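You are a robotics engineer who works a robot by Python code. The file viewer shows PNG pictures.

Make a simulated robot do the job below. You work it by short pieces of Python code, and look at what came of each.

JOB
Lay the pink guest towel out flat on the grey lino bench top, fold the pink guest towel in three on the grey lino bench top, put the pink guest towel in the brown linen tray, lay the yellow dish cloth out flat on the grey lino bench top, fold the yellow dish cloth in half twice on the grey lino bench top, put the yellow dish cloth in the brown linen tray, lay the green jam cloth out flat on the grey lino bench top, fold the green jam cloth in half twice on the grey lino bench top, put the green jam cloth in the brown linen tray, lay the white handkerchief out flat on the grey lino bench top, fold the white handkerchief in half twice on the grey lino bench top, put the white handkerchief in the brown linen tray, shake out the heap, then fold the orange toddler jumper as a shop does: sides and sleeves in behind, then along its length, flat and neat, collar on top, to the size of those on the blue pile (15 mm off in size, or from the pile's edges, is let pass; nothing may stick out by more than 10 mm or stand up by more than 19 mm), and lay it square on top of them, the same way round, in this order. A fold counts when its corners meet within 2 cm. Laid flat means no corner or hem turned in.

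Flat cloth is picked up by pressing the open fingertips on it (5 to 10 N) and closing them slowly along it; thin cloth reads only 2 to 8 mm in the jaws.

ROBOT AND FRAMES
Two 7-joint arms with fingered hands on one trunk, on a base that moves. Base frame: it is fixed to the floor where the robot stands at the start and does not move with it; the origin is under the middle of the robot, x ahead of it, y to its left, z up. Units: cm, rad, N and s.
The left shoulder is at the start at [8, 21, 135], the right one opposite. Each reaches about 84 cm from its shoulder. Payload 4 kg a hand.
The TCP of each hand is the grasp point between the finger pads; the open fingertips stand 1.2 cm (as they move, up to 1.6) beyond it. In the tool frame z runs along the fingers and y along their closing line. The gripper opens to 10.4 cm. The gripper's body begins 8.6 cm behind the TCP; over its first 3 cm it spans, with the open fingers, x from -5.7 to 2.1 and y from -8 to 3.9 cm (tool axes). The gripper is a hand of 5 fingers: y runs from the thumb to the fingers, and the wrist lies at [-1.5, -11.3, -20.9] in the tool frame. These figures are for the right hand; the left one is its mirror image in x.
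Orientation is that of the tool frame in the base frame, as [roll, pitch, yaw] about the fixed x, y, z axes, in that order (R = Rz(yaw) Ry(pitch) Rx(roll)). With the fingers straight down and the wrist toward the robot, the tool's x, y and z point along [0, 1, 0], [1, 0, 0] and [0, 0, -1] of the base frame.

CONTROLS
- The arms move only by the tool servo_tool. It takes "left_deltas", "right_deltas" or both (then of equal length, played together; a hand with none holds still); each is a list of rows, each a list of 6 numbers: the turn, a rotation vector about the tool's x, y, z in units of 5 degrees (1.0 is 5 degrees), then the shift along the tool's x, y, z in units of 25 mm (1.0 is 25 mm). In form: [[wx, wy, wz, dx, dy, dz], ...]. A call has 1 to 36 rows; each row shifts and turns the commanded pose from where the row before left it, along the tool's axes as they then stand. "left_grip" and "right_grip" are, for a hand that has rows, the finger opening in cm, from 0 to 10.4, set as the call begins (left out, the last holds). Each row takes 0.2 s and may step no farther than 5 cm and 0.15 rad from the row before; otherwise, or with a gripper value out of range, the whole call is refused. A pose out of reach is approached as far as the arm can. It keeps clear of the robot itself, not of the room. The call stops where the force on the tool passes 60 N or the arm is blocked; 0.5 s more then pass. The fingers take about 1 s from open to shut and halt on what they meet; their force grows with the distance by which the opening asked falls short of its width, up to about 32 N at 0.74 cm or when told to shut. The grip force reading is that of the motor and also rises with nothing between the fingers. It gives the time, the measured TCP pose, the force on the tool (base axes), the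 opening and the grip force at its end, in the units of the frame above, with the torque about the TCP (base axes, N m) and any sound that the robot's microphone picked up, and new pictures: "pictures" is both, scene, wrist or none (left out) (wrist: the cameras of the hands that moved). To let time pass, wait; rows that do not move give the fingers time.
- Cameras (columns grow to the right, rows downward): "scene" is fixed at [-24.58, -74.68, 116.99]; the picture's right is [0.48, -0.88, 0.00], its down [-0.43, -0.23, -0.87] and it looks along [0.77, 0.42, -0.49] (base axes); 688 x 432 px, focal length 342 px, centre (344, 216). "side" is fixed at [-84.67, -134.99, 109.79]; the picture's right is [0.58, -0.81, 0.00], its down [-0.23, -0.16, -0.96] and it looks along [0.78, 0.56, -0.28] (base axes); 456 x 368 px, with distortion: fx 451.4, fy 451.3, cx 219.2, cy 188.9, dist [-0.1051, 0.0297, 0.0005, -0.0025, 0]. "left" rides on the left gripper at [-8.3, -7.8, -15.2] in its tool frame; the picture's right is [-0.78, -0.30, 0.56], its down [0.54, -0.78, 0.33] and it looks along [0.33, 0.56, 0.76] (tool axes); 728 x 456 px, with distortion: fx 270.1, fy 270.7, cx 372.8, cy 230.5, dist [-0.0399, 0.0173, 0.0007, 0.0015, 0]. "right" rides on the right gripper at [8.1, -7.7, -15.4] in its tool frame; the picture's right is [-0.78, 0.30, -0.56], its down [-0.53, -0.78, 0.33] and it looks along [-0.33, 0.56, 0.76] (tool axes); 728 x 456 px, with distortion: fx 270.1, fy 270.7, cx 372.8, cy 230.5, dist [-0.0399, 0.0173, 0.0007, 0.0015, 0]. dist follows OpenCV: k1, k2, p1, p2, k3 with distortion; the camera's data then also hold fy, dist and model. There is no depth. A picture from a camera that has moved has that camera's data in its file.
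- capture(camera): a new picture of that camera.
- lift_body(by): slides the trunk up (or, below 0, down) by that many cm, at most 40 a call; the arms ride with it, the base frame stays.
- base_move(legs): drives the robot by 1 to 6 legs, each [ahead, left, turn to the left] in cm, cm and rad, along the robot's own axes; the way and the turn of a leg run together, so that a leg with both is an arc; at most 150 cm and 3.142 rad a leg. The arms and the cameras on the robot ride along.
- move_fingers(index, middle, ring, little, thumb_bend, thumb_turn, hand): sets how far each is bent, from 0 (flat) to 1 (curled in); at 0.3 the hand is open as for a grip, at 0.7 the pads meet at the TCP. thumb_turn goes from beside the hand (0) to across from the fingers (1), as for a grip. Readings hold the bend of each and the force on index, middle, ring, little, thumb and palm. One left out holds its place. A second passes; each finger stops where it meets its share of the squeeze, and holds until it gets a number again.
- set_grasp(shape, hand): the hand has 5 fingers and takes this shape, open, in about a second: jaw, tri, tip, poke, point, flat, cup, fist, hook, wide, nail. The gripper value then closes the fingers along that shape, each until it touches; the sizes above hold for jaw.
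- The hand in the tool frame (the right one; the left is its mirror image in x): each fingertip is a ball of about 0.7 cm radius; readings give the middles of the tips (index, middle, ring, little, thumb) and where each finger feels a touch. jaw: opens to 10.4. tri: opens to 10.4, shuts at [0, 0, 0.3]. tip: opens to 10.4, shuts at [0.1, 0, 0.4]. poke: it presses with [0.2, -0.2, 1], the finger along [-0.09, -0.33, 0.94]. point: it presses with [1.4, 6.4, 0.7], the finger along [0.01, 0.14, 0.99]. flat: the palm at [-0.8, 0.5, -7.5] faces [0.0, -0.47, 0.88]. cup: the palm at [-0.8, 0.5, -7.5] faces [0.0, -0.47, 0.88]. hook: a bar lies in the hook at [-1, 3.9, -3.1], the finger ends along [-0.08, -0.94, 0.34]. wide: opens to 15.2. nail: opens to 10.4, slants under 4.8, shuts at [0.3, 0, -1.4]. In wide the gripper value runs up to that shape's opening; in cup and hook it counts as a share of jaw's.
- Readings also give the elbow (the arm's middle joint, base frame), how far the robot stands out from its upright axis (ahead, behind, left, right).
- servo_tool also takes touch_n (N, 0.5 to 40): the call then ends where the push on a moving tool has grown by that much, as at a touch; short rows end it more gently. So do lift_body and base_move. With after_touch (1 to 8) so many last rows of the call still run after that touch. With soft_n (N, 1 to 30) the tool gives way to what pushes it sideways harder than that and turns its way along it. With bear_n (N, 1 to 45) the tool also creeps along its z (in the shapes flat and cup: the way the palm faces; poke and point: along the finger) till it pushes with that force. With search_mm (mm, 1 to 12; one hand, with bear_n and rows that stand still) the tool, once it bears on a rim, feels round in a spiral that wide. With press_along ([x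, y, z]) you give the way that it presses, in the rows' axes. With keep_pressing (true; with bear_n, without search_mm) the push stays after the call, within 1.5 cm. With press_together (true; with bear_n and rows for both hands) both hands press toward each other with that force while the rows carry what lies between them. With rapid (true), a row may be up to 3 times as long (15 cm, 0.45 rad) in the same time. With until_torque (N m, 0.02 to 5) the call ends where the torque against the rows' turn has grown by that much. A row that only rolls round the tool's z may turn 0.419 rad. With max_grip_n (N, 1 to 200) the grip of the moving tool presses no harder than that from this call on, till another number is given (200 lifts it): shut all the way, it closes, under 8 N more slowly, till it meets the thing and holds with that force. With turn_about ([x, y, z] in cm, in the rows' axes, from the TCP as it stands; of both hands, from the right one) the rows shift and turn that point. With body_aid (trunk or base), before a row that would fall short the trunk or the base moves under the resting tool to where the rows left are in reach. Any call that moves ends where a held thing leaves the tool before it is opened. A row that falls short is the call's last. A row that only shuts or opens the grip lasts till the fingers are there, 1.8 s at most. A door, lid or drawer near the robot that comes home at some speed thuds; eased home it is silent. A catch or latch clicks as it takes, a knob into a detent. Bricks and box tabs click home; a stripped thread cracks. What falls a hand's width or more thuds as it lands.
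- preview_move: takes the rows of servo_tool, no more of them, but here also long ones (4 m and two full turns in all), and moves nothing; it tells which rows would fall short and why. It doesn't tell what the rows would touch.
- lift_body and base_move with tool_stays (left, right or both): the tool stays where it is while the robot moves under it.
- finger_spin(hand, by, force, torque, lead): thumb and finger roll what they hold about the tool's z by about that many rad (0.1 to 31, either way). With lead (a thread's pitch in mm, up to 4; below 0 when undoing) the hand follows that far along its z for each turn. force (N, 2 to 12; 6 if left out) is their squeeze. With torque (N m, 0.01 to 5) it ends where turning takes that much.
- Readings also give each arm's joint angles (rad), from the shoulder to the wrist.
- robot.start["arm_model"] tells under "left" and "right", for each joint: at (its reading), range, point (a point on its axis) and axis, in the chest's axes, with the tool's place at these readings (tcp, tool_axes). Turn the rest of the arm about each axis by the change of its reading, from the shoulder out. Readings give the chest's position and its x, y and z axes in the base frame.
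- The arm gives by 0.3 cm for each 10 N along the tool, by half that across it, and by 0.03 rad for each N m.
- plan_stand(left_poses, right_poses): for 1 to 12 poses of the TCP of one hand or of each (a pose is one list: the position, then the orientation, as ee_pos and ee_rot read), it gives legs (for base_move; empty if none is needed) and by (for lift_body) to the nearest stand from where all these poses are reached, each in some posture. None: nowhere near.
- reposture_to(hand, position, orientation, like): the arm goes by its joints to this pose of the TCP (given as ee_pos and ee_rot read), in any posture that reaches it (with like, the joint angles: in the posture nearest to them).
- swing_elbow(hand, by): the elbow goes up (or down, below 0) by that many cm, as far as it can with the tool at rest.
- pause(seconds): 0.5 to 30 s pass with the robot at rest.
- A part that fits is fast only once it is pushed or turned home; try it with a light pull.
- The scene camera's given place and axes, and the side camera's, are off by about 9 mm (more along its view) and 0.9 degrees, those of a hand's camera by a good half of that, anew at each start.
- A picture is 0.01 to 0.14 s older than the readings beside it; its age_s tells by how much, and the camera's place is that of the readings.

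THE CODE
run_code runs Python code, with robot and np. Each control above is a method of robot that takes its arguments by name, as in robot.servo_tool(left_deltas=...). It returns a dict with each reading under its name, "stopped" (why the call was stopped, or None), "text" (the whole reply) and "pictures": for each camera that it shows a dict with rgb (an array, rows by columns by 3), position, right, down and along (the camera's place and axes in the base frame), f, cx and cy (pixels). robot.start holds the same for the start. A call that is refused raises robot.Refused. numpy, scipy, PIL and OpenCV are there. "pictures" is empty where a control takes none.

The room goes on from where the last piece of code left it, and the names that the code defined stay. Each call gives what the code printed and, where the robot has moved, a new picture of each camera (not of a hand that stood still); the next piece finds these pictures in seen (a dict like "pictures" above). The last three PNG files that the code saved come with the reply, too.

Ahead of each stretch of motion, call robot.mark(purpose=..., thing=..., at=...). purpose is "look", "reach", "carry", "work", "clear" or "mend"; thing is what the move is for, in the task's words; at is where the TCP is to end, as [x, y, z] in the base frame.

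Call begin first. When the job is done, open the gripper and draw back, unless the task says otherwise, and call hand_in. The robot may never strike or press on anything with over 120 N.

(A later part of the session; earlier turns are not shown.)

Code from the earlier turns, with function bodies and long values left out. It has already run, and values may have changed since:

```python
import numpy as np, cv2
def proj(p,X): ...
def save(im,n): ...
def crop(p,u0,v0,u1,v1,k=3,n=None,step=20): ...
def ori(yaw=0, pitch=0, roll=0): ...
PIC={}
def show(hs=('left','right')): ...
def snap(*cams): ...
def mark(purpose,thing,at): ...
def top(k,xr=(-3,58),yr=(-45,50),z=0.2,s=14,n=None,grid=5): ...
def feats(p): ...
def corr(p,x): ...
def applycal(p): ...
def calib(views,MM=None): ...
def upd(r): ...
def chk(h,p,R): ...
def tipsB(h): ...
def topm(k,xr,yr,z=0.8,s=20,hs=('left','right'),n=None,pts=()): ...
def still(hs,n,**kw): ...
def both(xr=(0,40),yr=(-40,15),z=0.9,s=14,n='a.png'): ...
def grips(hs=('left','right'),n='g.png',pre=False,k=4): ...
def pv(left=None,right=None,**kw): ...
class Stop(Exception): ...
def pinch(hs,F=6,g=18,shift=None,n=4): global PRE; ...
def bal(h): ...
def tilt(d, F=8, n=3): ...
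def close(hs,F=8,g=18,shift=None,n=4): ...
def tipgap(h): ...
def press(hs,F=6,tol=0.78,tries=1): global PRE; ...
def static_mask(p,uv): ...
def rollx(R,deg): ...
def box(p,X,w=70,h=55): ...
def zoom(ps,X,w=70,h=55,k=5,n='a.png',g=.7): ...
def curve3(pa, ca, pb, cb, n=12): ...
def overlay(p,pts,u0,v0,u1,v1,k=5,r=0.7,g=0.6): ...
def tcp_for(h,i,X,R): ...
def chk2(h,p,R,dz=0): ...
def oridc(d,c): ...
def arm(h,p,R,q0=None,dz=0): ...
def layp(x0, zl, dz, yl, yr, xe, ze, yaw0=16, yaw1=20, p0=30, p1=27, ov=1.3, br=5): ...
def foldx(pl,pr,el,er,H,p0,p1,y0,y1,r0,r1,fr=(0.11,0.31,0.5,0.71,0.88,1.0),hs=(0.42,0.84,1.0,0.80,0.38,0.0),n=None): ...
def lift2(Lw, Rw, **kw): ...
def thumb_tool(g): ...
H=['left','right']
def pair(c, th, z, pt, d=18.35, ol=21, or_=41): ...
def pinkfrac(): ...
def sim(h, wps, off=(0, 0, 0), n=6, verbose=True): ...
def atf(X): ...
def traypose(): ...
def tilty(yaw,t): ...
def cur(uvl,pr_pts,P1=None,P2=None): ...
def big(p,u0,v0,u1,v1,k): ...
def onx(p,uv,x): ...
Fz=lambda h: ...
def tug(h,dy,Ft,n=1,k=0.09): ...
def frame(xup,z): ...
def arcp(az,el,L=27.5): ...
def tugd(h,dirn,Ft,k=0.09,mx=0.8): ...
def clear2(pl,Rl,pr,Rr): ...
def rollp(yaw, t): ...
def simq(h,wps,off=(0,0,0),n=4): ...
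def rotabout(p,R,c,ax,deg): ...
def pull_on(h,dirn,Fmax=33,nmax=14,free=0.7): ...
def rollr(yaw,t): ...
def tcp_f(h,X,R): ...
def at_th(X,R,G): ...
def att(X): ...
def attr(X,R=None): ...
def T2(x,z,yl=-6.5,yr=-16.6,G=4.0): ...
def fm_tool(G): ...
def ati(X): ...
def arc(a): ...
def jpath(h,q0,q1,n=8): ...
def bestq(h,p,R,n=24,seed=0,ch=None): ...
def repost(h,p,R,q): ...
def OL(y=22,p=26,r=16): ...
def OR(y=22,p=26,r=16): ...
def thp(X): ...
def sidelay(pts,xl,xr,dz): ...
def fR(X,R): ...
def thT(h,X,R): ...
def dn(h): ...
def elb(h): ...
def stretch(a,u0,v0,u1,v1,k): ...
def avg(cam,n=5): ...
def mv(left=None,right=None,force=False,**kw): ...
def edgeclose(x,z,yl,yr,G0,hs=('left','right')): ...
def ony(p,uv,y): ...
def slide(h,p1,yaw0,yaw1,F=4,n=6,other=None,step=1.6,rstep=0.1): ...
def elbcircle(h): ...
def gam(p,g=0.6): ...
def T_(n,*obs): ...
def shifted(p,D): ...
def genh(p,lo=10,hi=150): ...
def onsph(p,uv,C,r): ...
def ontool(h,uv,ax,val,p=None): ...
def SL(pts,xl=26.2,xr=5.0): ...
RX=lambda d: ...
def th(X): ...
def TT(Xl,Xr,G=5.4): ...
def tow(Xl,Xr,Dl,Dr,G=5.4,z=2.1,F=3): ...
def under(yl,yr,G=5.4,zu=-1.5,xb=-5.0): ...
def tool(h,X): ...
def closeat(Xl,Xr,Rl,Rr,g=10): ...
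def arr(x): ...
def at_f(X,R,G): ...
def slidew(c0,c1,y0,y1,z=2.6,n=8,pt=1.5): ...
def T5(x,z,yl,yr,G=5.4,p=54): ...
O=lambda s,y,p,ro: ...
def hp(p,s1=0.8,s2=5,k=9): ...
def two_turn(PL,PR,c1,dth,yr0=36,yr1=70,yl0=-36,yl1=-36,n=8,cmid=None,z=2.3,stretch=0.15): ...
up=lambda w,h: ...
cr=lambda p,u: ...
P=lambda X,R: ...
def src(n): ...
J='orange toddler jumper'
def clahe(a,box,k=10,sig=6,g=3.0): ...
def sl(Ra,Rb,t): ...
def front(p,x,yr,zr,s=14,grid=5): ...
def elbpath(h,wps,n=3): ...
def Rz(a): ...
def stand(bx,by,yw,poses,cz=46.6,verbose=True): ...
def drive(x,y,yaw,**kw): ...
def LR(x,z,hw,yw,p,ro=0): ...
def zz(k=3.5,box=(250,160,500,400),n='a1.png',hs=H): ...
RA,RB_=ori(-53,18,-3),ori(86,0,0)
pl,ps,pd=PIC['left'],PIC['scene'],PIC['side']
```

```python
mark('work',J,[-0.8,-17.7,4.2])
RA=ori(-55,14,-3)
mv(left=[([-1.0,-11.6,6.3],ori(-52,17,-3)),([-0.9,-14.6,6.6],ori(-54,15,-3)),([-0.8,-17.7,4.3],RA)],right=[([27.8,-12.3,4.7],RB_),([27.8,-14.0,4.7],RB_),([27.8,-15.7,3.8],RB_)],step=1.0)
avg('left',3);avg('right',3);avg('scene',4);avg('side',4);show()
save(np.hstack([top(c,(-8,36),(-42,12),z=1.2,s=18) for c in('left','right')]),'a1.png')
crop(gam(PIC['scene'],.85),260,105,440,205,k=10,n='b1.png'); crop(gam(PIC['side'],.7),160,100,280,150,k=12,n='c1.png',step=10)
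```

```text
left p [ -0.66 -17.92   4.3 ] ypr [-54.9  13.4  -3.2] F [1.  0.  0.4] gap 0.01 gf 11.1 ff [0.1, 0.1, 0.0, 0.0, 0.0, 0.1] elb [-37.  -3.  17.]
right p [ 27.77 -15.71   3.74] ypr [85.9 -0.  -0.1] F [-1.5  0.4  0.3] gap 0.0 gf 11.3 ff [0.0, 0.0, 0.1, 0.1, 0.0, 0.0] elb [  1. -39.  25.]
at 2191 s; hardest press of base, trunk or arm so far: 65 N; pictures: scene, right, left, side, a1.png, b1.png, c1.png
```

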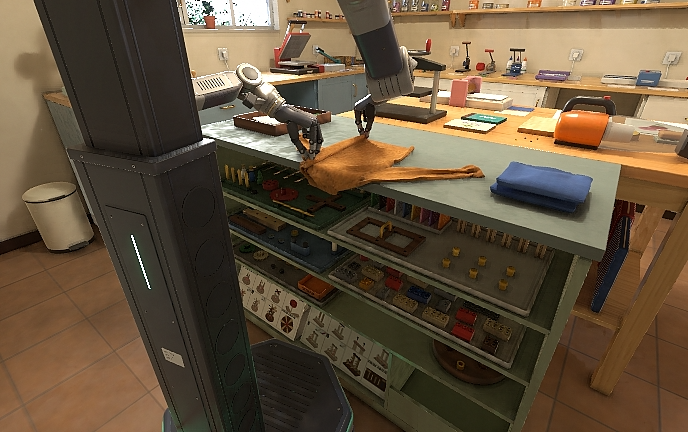

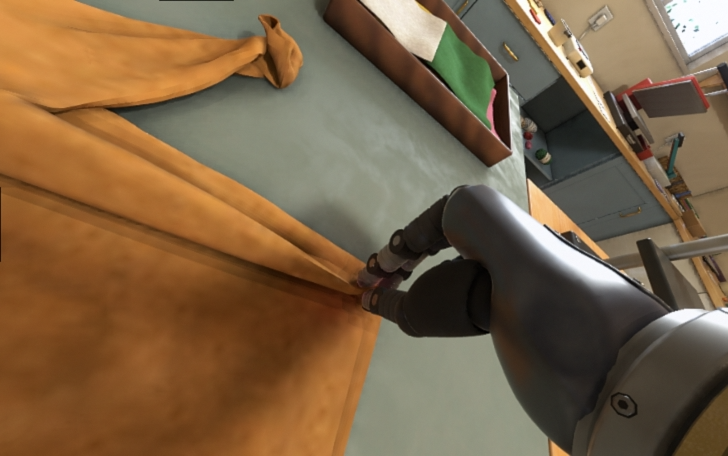

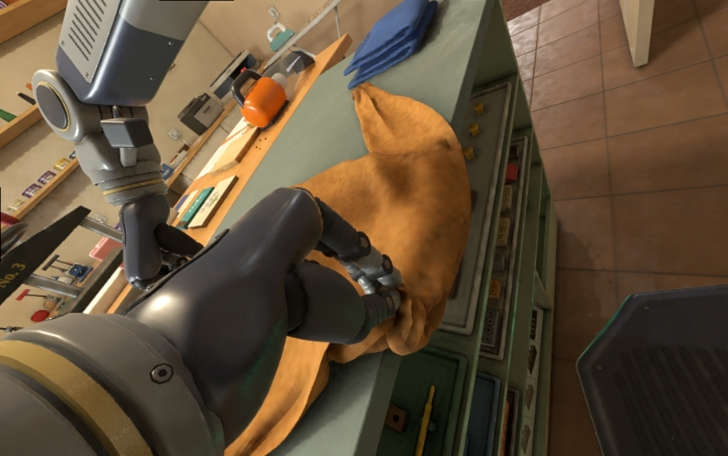

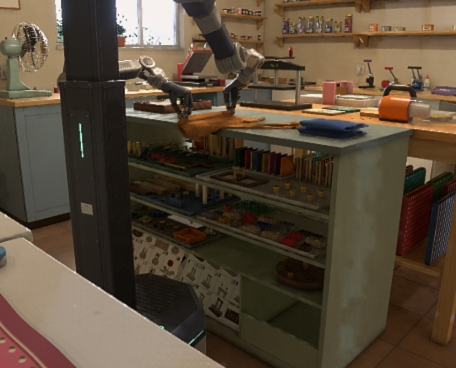

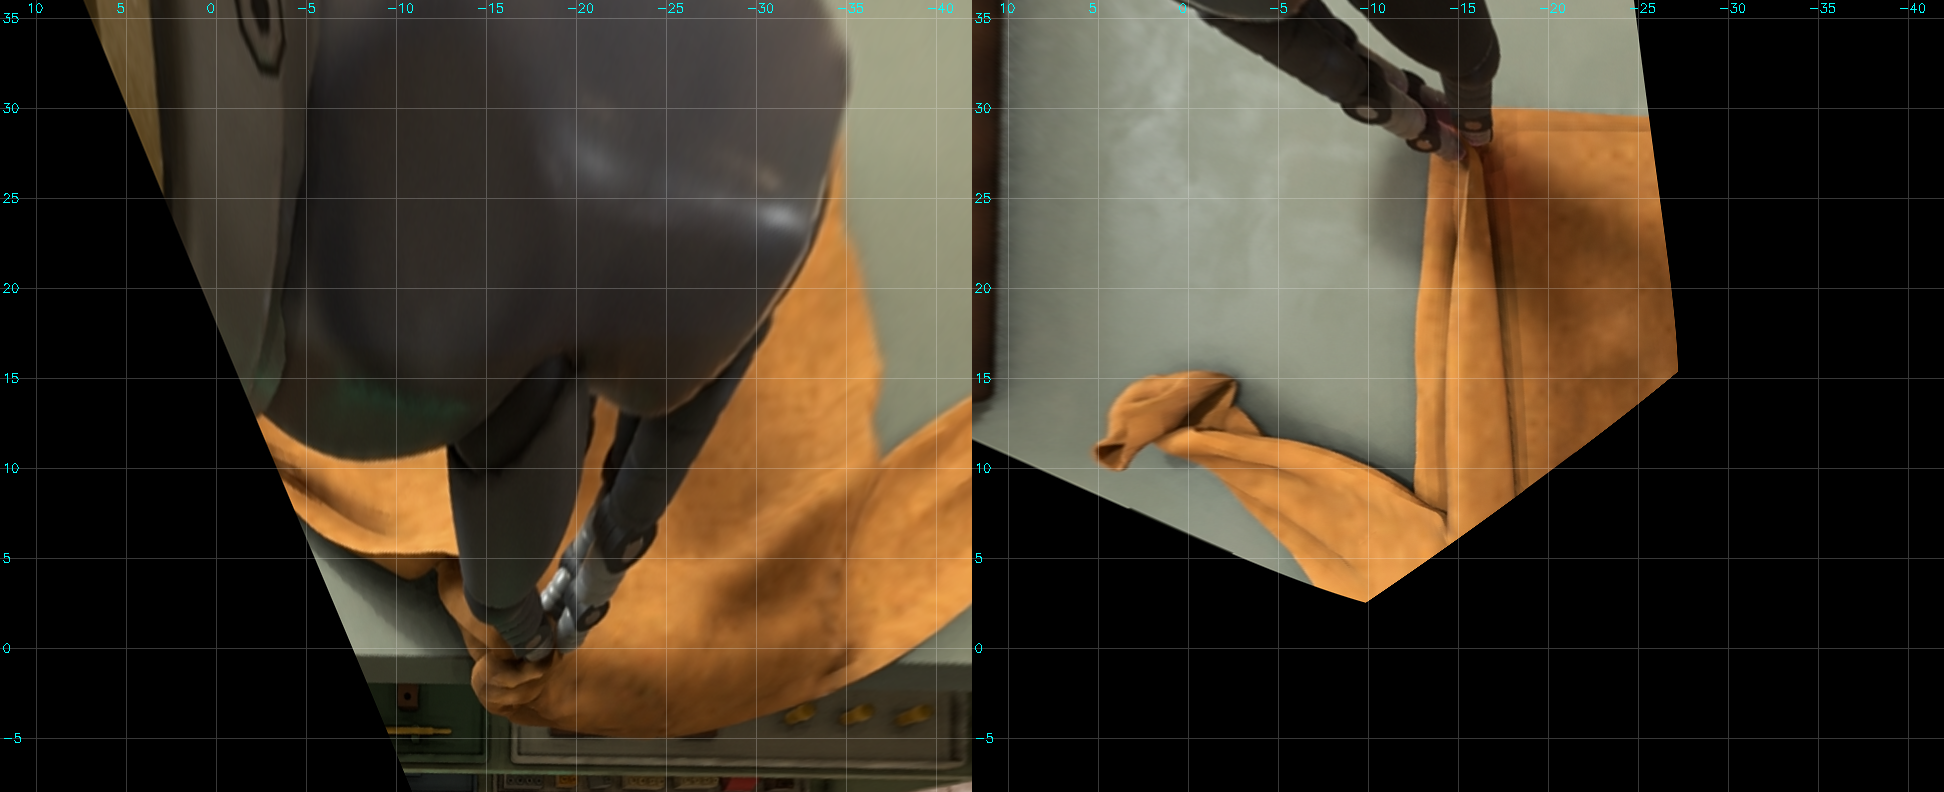

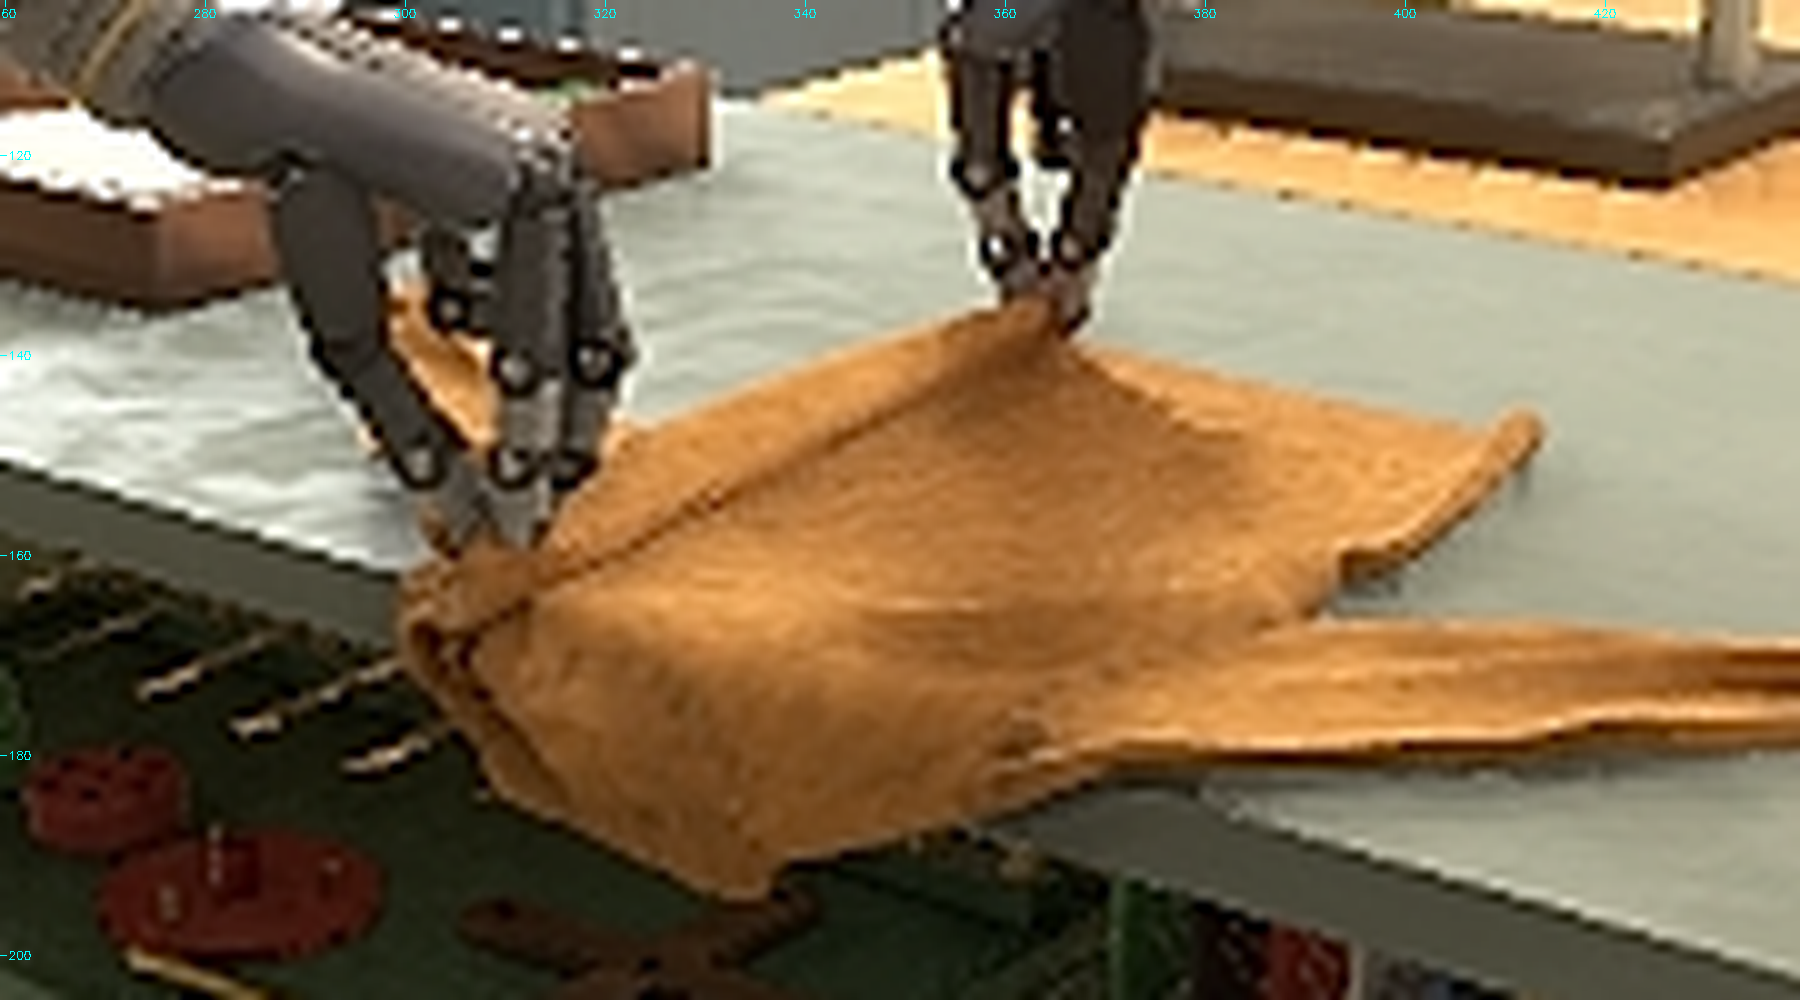

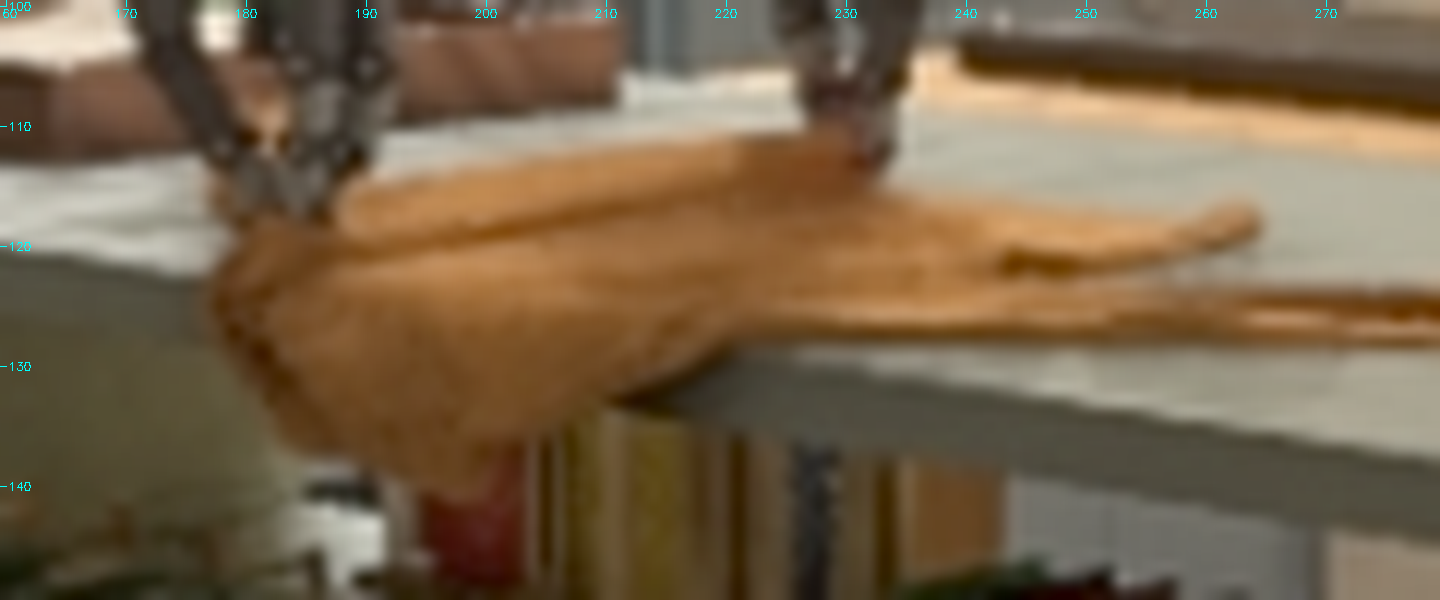

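```python
mv(left=[([-0.6,-20.6,4.0],ori(-60,12,-3))],right=[([27.8,-16.5,3.6],RB_)],step=0.9)
avg('left',3);avg('right',3);avg('scene',4);avg('side',4);show()
save(np.hstack([top(c,(-8,36),(-42,12),z=1.2,s=18) for c in('left','right')]),'a1.png')
crop(gam(PIC['left'],.8),270,180,500,456,k=5,n='b1.png'); crop(gam(PIC['scene'],.85),260,105,440,205,k=10,n='c1.png')
```

```text
left p [ -0.7  -20.38   3.97] ypr [-59.9  12.   -3. ] F [ 2.5  0.1 -0.3] gap 0.01 gf 11.2 ff [0.1, 0.1, 0.0, 0.0, 0.0, 0.0] elb [-36.  -2.  17.]
right p [ 27.87 -16.46   3.68] ypr [85.9 -0.  -0. ] F [-1.2  0.6 -0.4] gap 0.0 gf 10.9 ff [0.1, 0.1, 0.1, 0.0, 0.1, 0.0] elb [  1. -40.  25.]
at 2193 s; hardest press of base, trunk or arm so far: 65 N; pictures: scene, right, left, side, a1.png, b1.png, c1.png
```

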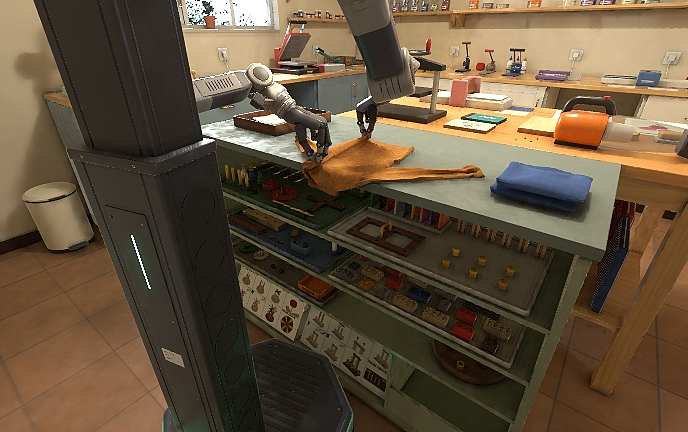

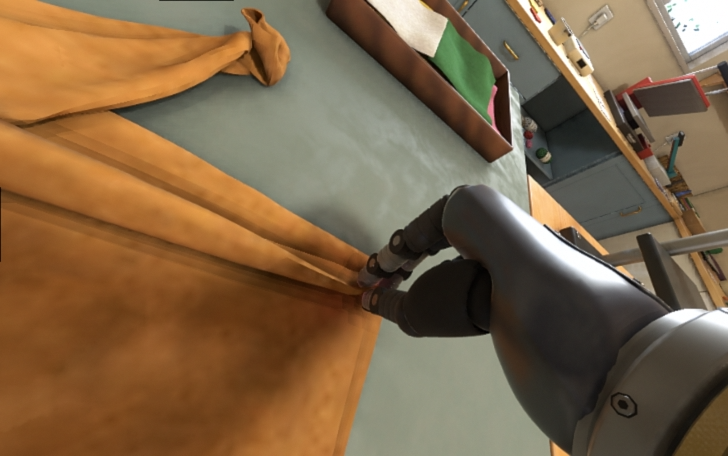

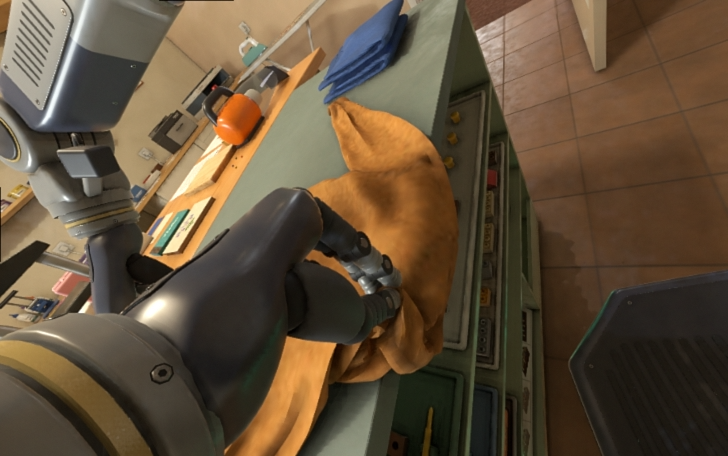

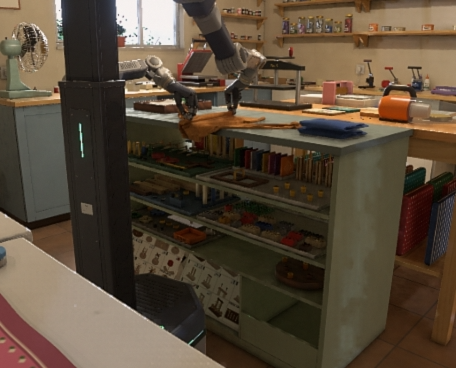

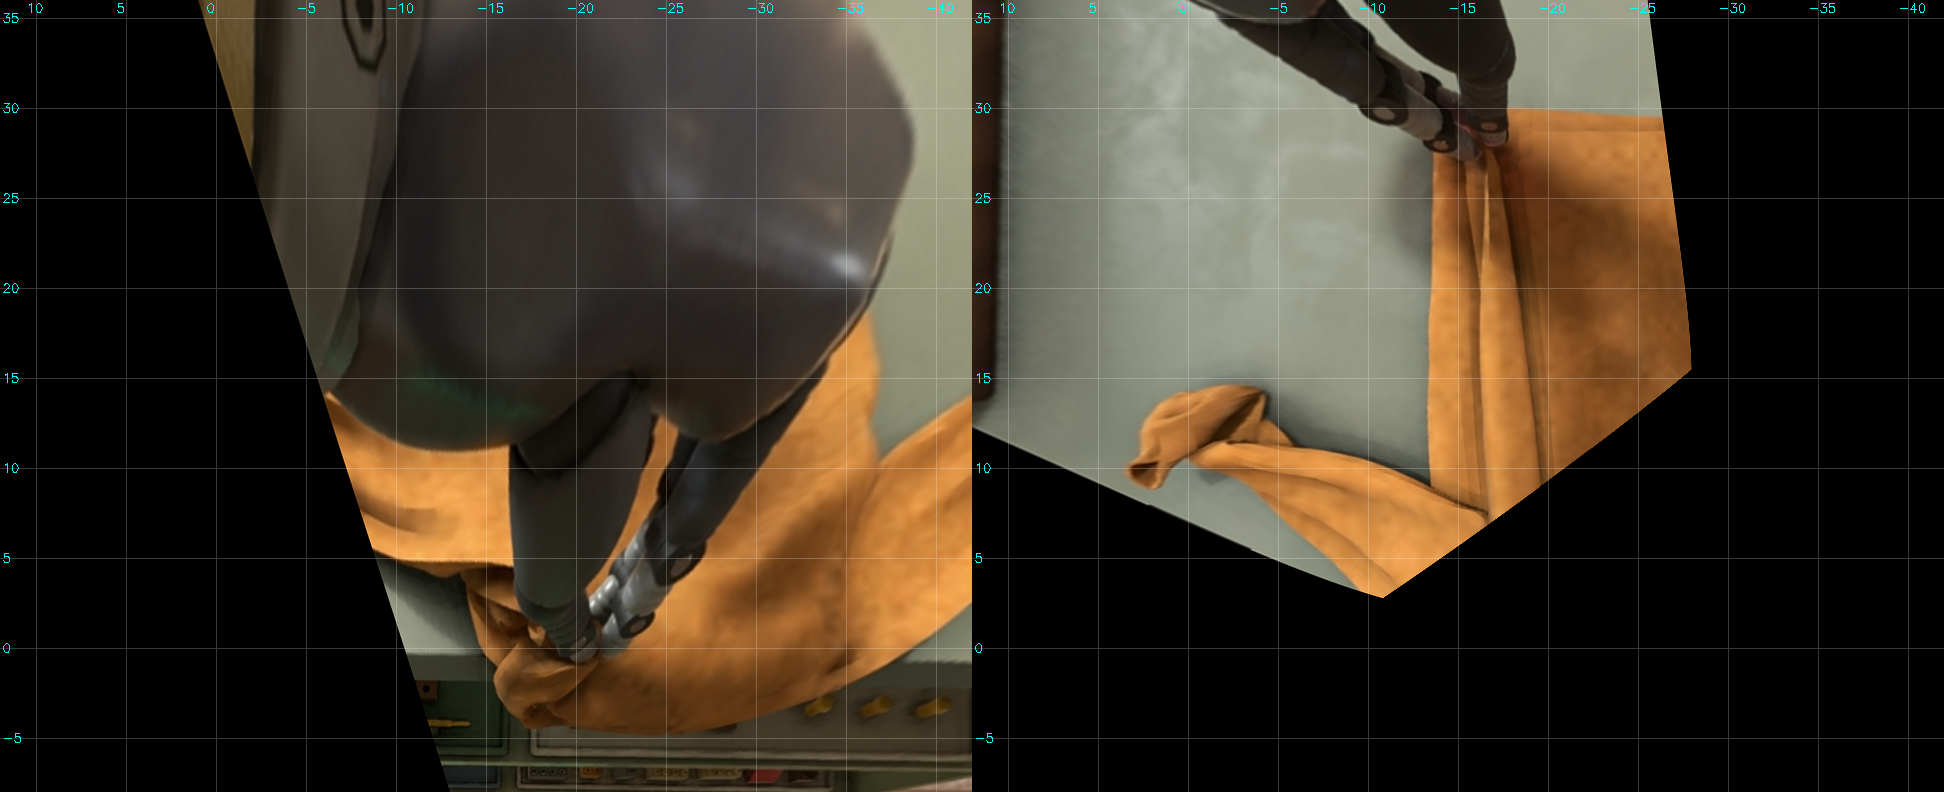

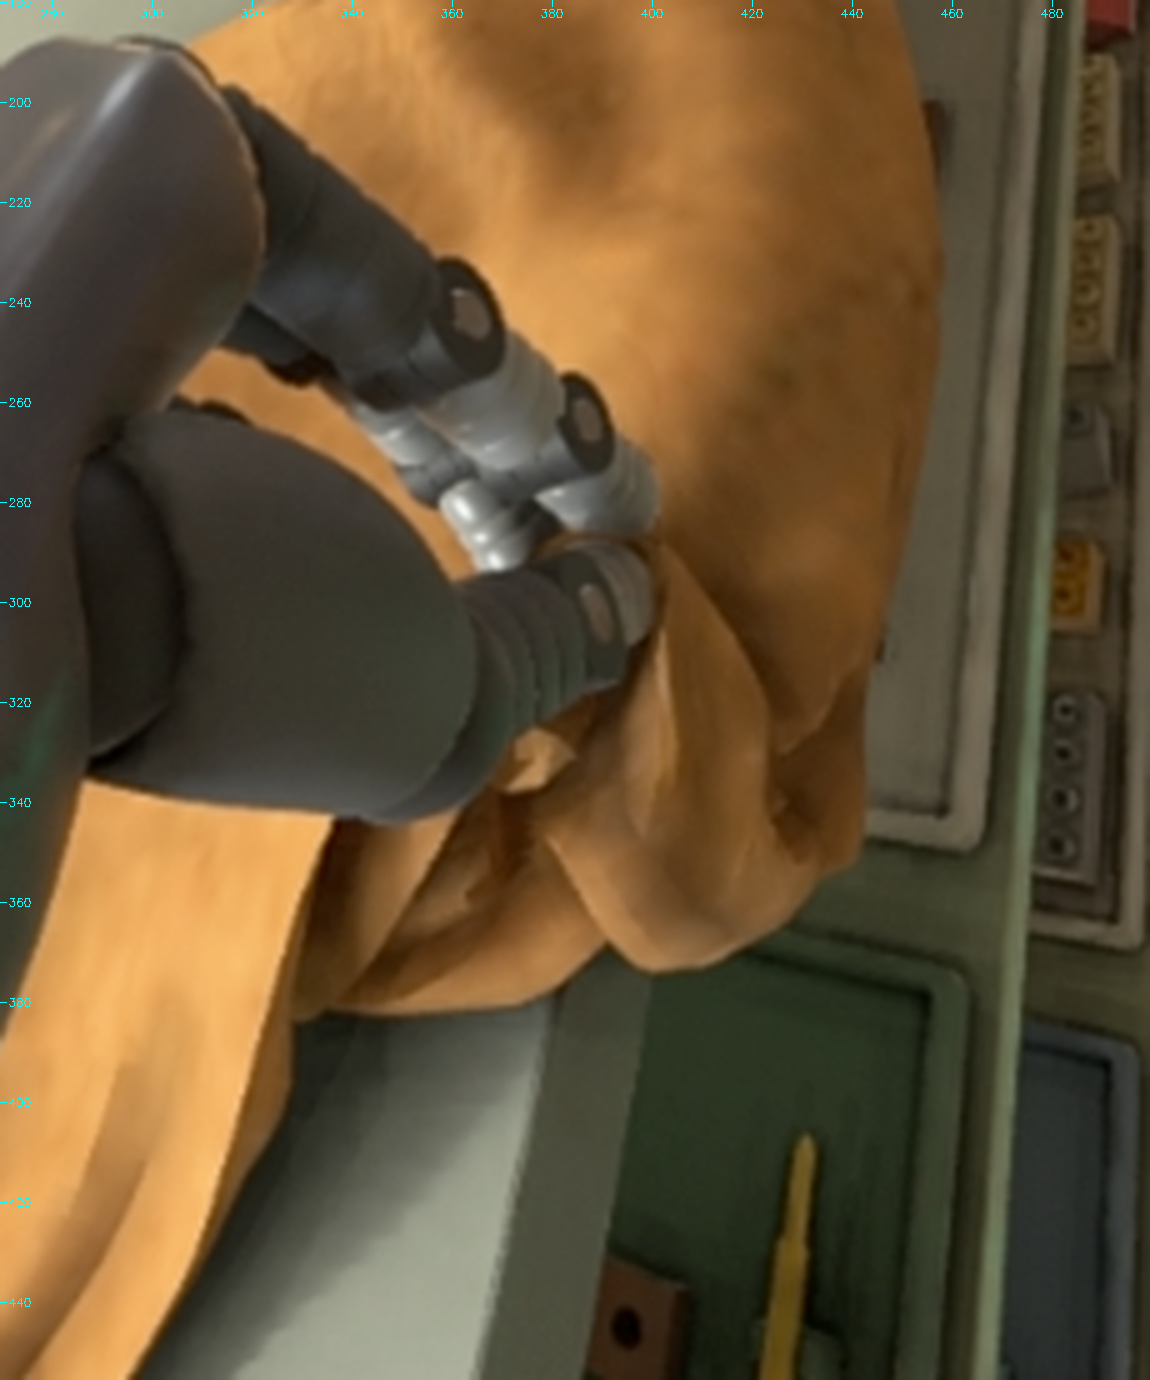

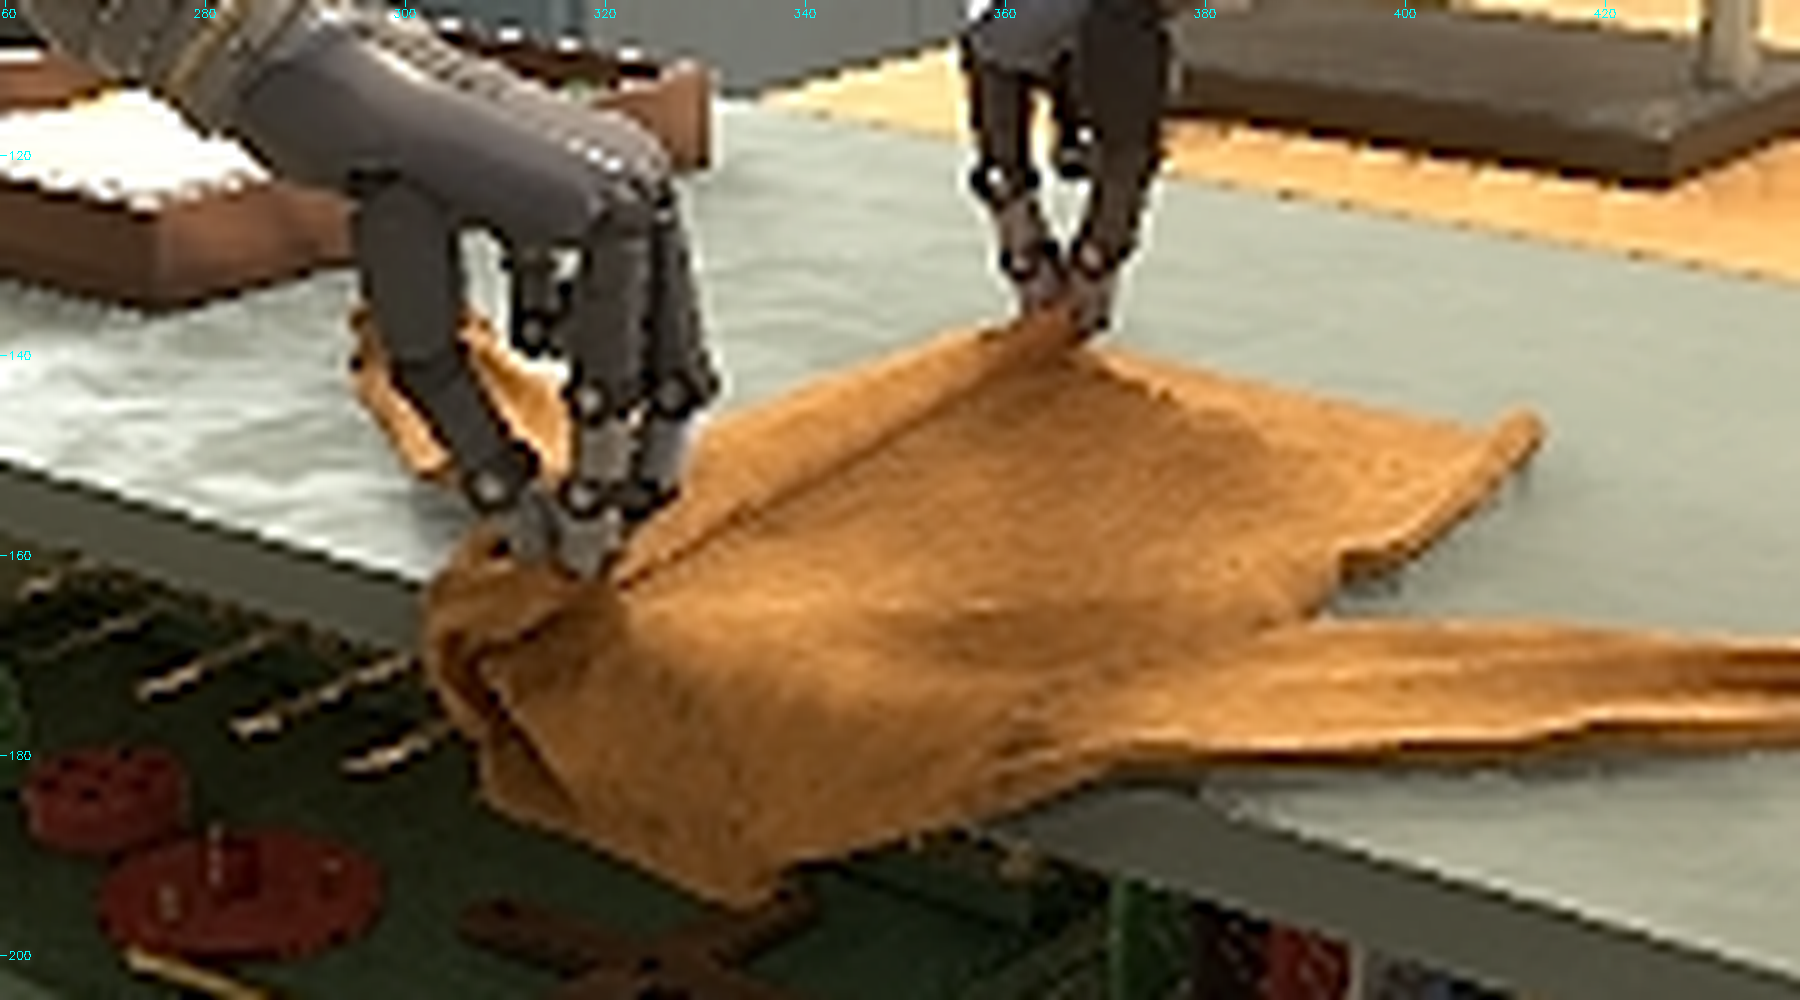

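```python
mv(right=[([27.7,-17.9,3.4],RB_)],rg=3,step=0.4,ease=False,hold=1)
mv(right=[([27.6,-19.0,2.9],ori(86,-4,0))],step=0.6)
show(['right']); snap('right'); p0=PIC['right']
mark('clear',J,[10,-3,11])
r=mv(left=[([-0.3,-21.2,4.5],ori(-60,12,-3))],lg=3,step=0.4,ease=False,hold=1)
r=lift2([([-0.3,-21.2,8],ori(-60,12,-3)),([2,-14,15],ori(-70,6,0))],[([27.5,-19.2,6],ori(86,-2,0)),([24,-27,15],ori(84,0,0))],step=2.5)
avg('left',3);avg('right',3);avg('scene',4);show()
save(np.hstack([top(c,(-8,36),(-42,12),z=1.5,s=18) for c in('left','right')]),'a1.png')
crop(gam(PIC['scene'],.85),260,105,440,205,k=10,n='c1.png')
```

```text
right p [ 27.44 -19.06   3.02] ypr [85.8 -3.7  0.1] F [ 0.8 -1.   0.1] gap 3.12 gf 0.1 ff [0.0, 0.0, 0.0, 0.0, 0.0, 0.0] elb [  0. -40.  24.]
left p [  1.83 -13.92  14.87] ypr [-70.3   6.2   0.2] F [-0.3  0.4  0.5] gap 2.99 gf 0.0 ff [0.0, 0.0, 0.0, 0.1, 0.0, 0.0] elb [-26.   1.  17.]
right p [ 24.15 -26.98  14.96] ypr [83.9 -0.3  0. ] F [-0.1  0.1  0.4] gap 3.12 gf 0.0 ff [0.1, 0.0, 0.0, 0.1, 0.1, 0.0] elb [ -2. -45.  23.]
at 2199 s; hardest press of base, trunk or arm so far: 65 N; pictures: scene, right, left, side, a1.png, c1.png
```

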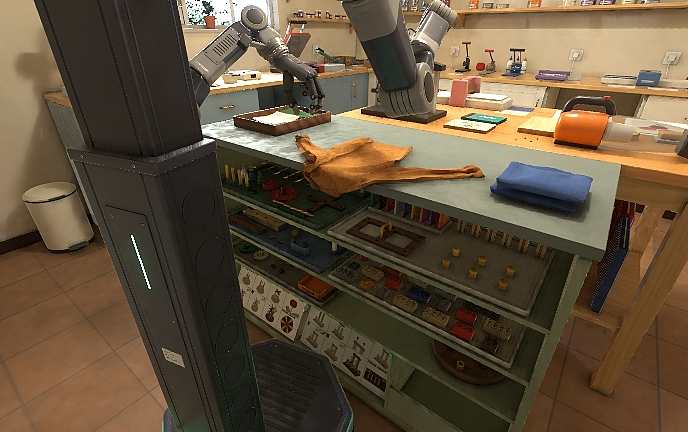

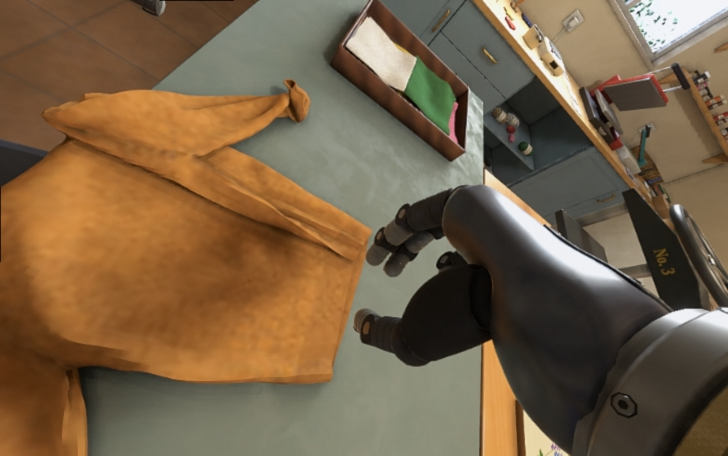

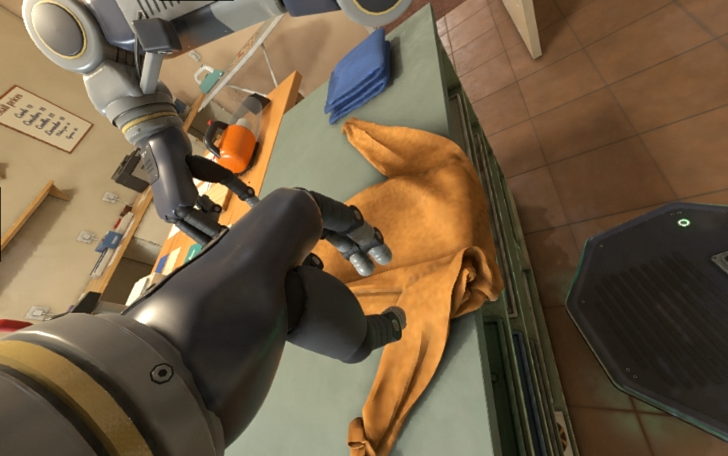

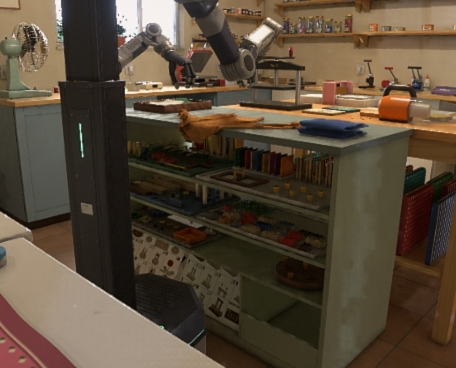

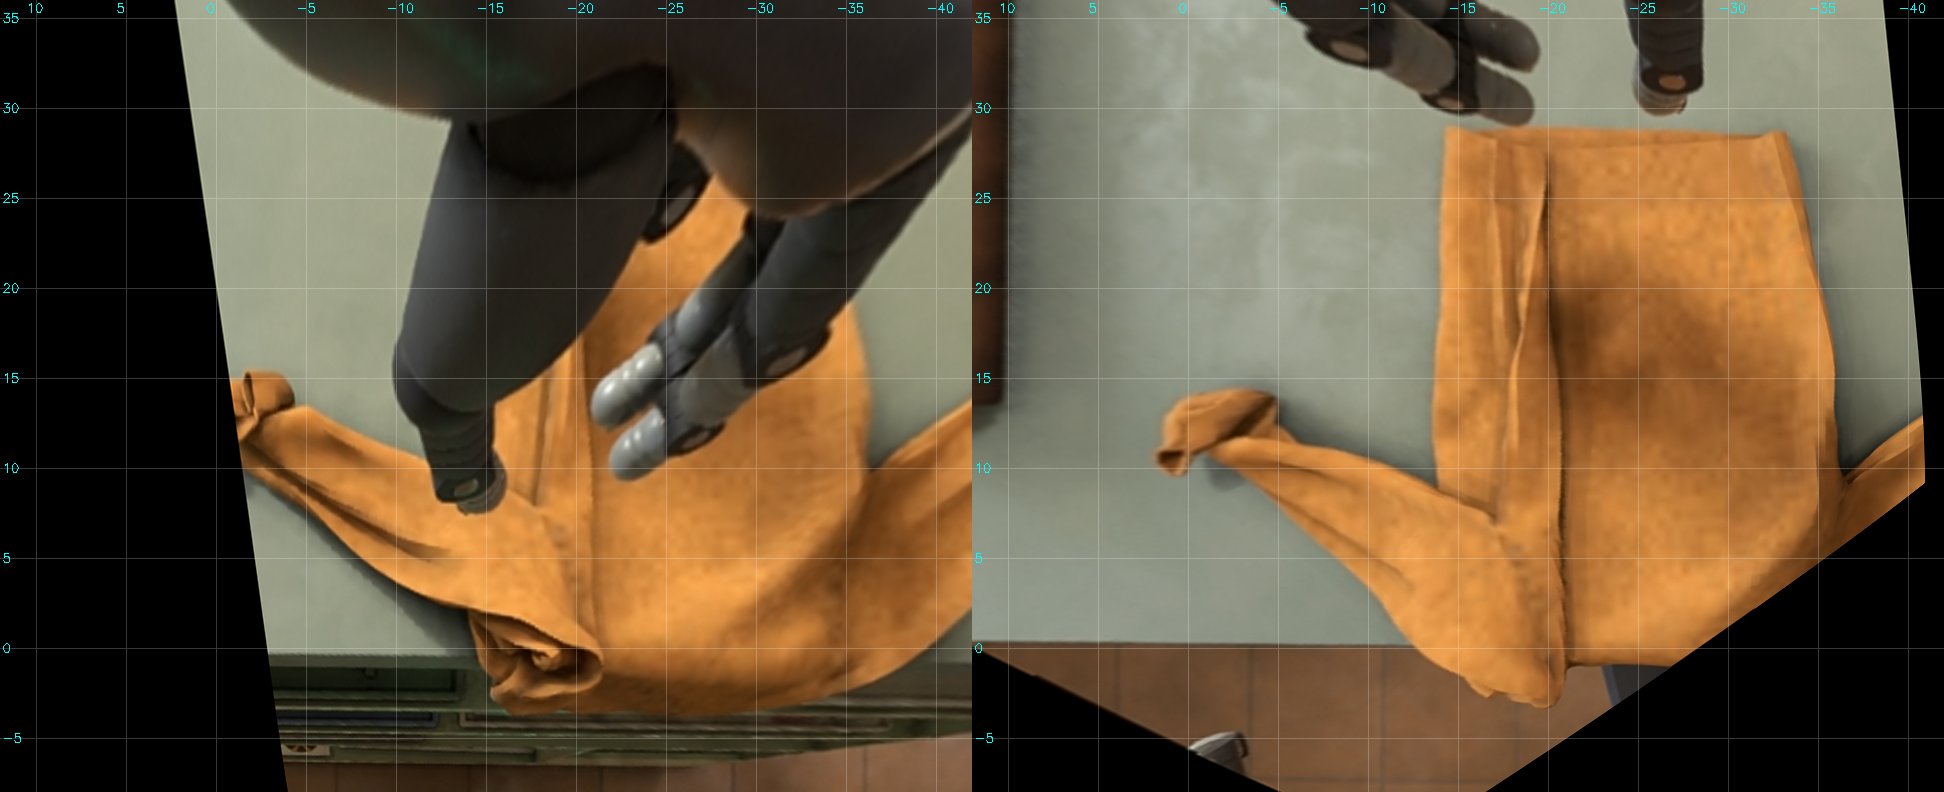

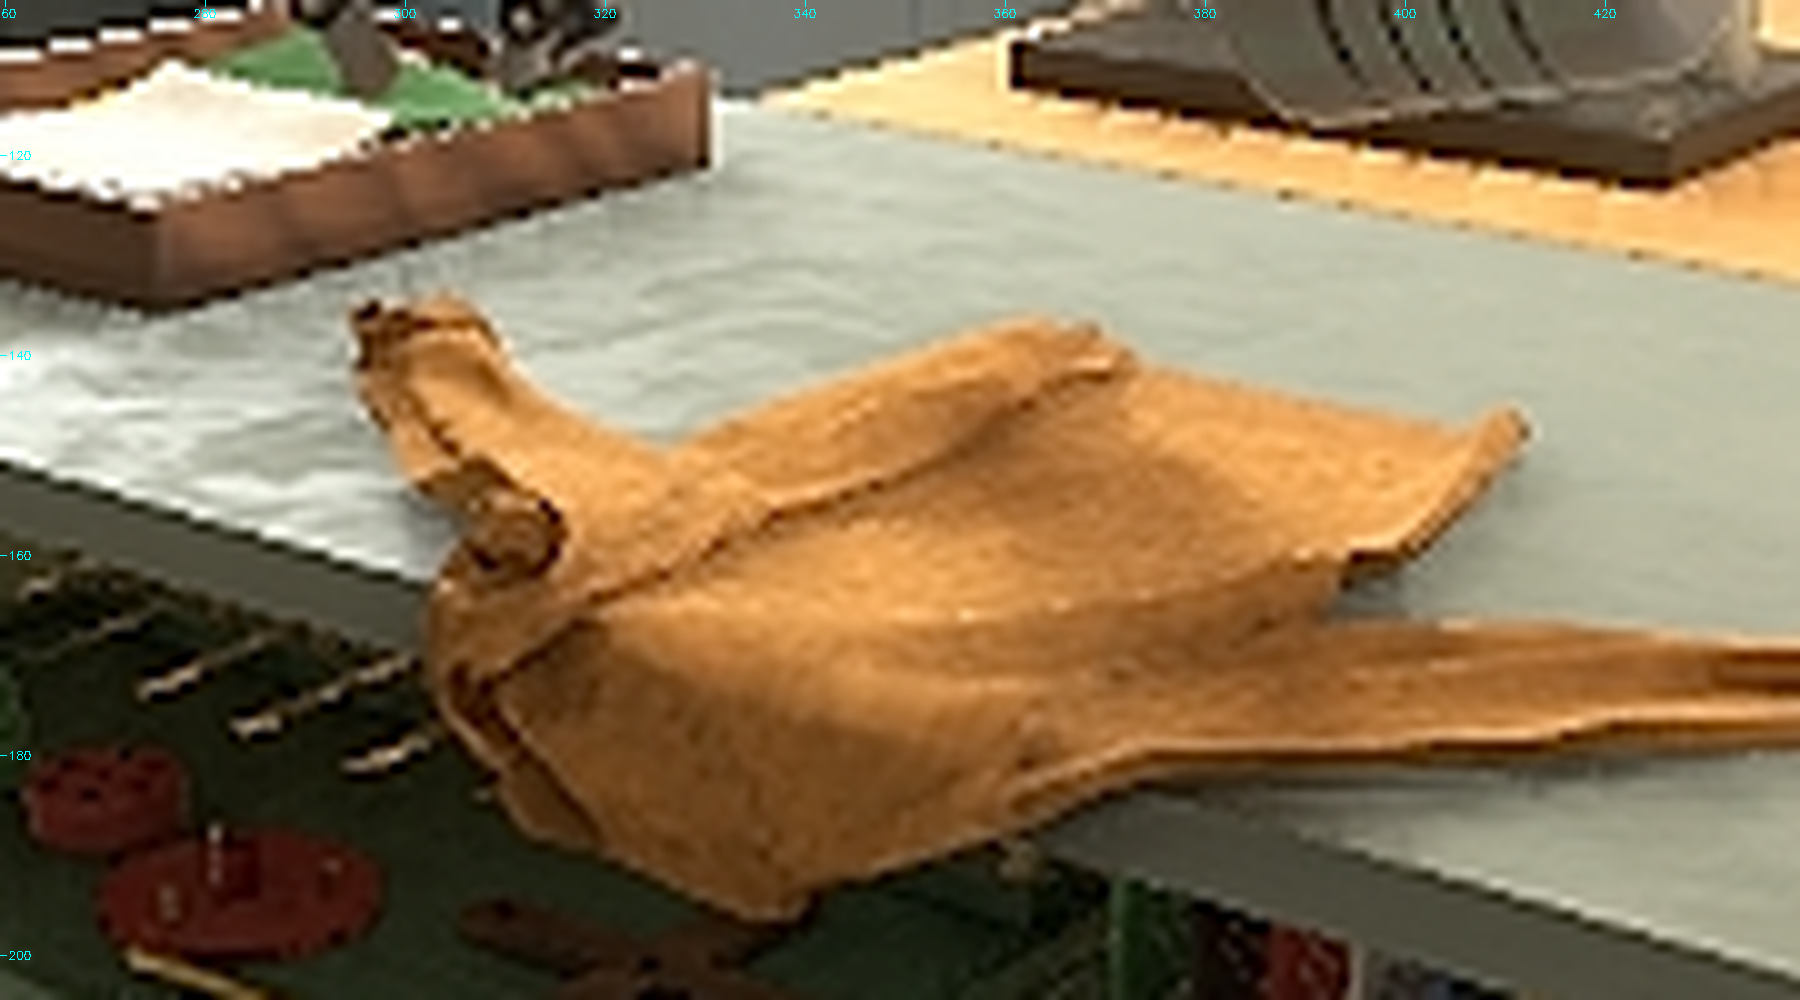

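```python
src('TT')
Ol,Or=ori(-36,38),ori(36,38)
mark('mend',J,[34,-17,4])
drive(-32,-23.5,0)
show()
a,b=TT([25.3,-16,6],[25.3,-30.3,6]); a2,b2=TT([32.5,-16,2.2],[32.5,-30.3,2.2])
print(pv([a,a2],[b,b2]),a[0],b[0])
```

```text
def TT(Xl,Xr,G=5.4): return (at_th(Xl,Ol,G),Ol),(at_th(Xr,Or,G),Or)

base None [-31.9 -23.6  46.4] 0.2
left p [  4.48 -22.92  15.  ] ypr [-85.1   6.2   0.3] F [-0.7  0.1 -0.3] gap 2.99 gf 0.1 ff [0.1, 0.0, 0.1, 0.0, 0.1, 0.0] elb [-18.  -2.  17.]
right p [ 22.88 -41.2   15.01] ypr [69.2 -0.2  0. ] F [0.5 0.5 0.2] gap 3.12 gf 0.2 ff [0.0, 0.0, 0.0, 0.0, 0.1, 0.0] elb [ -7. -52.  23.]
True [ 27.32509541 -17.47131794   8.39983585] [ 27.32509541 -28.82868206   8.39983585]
at 2200 s; hardest press of base, trunk or arm so far: 65 N; pictures: scene, right, left, side
```

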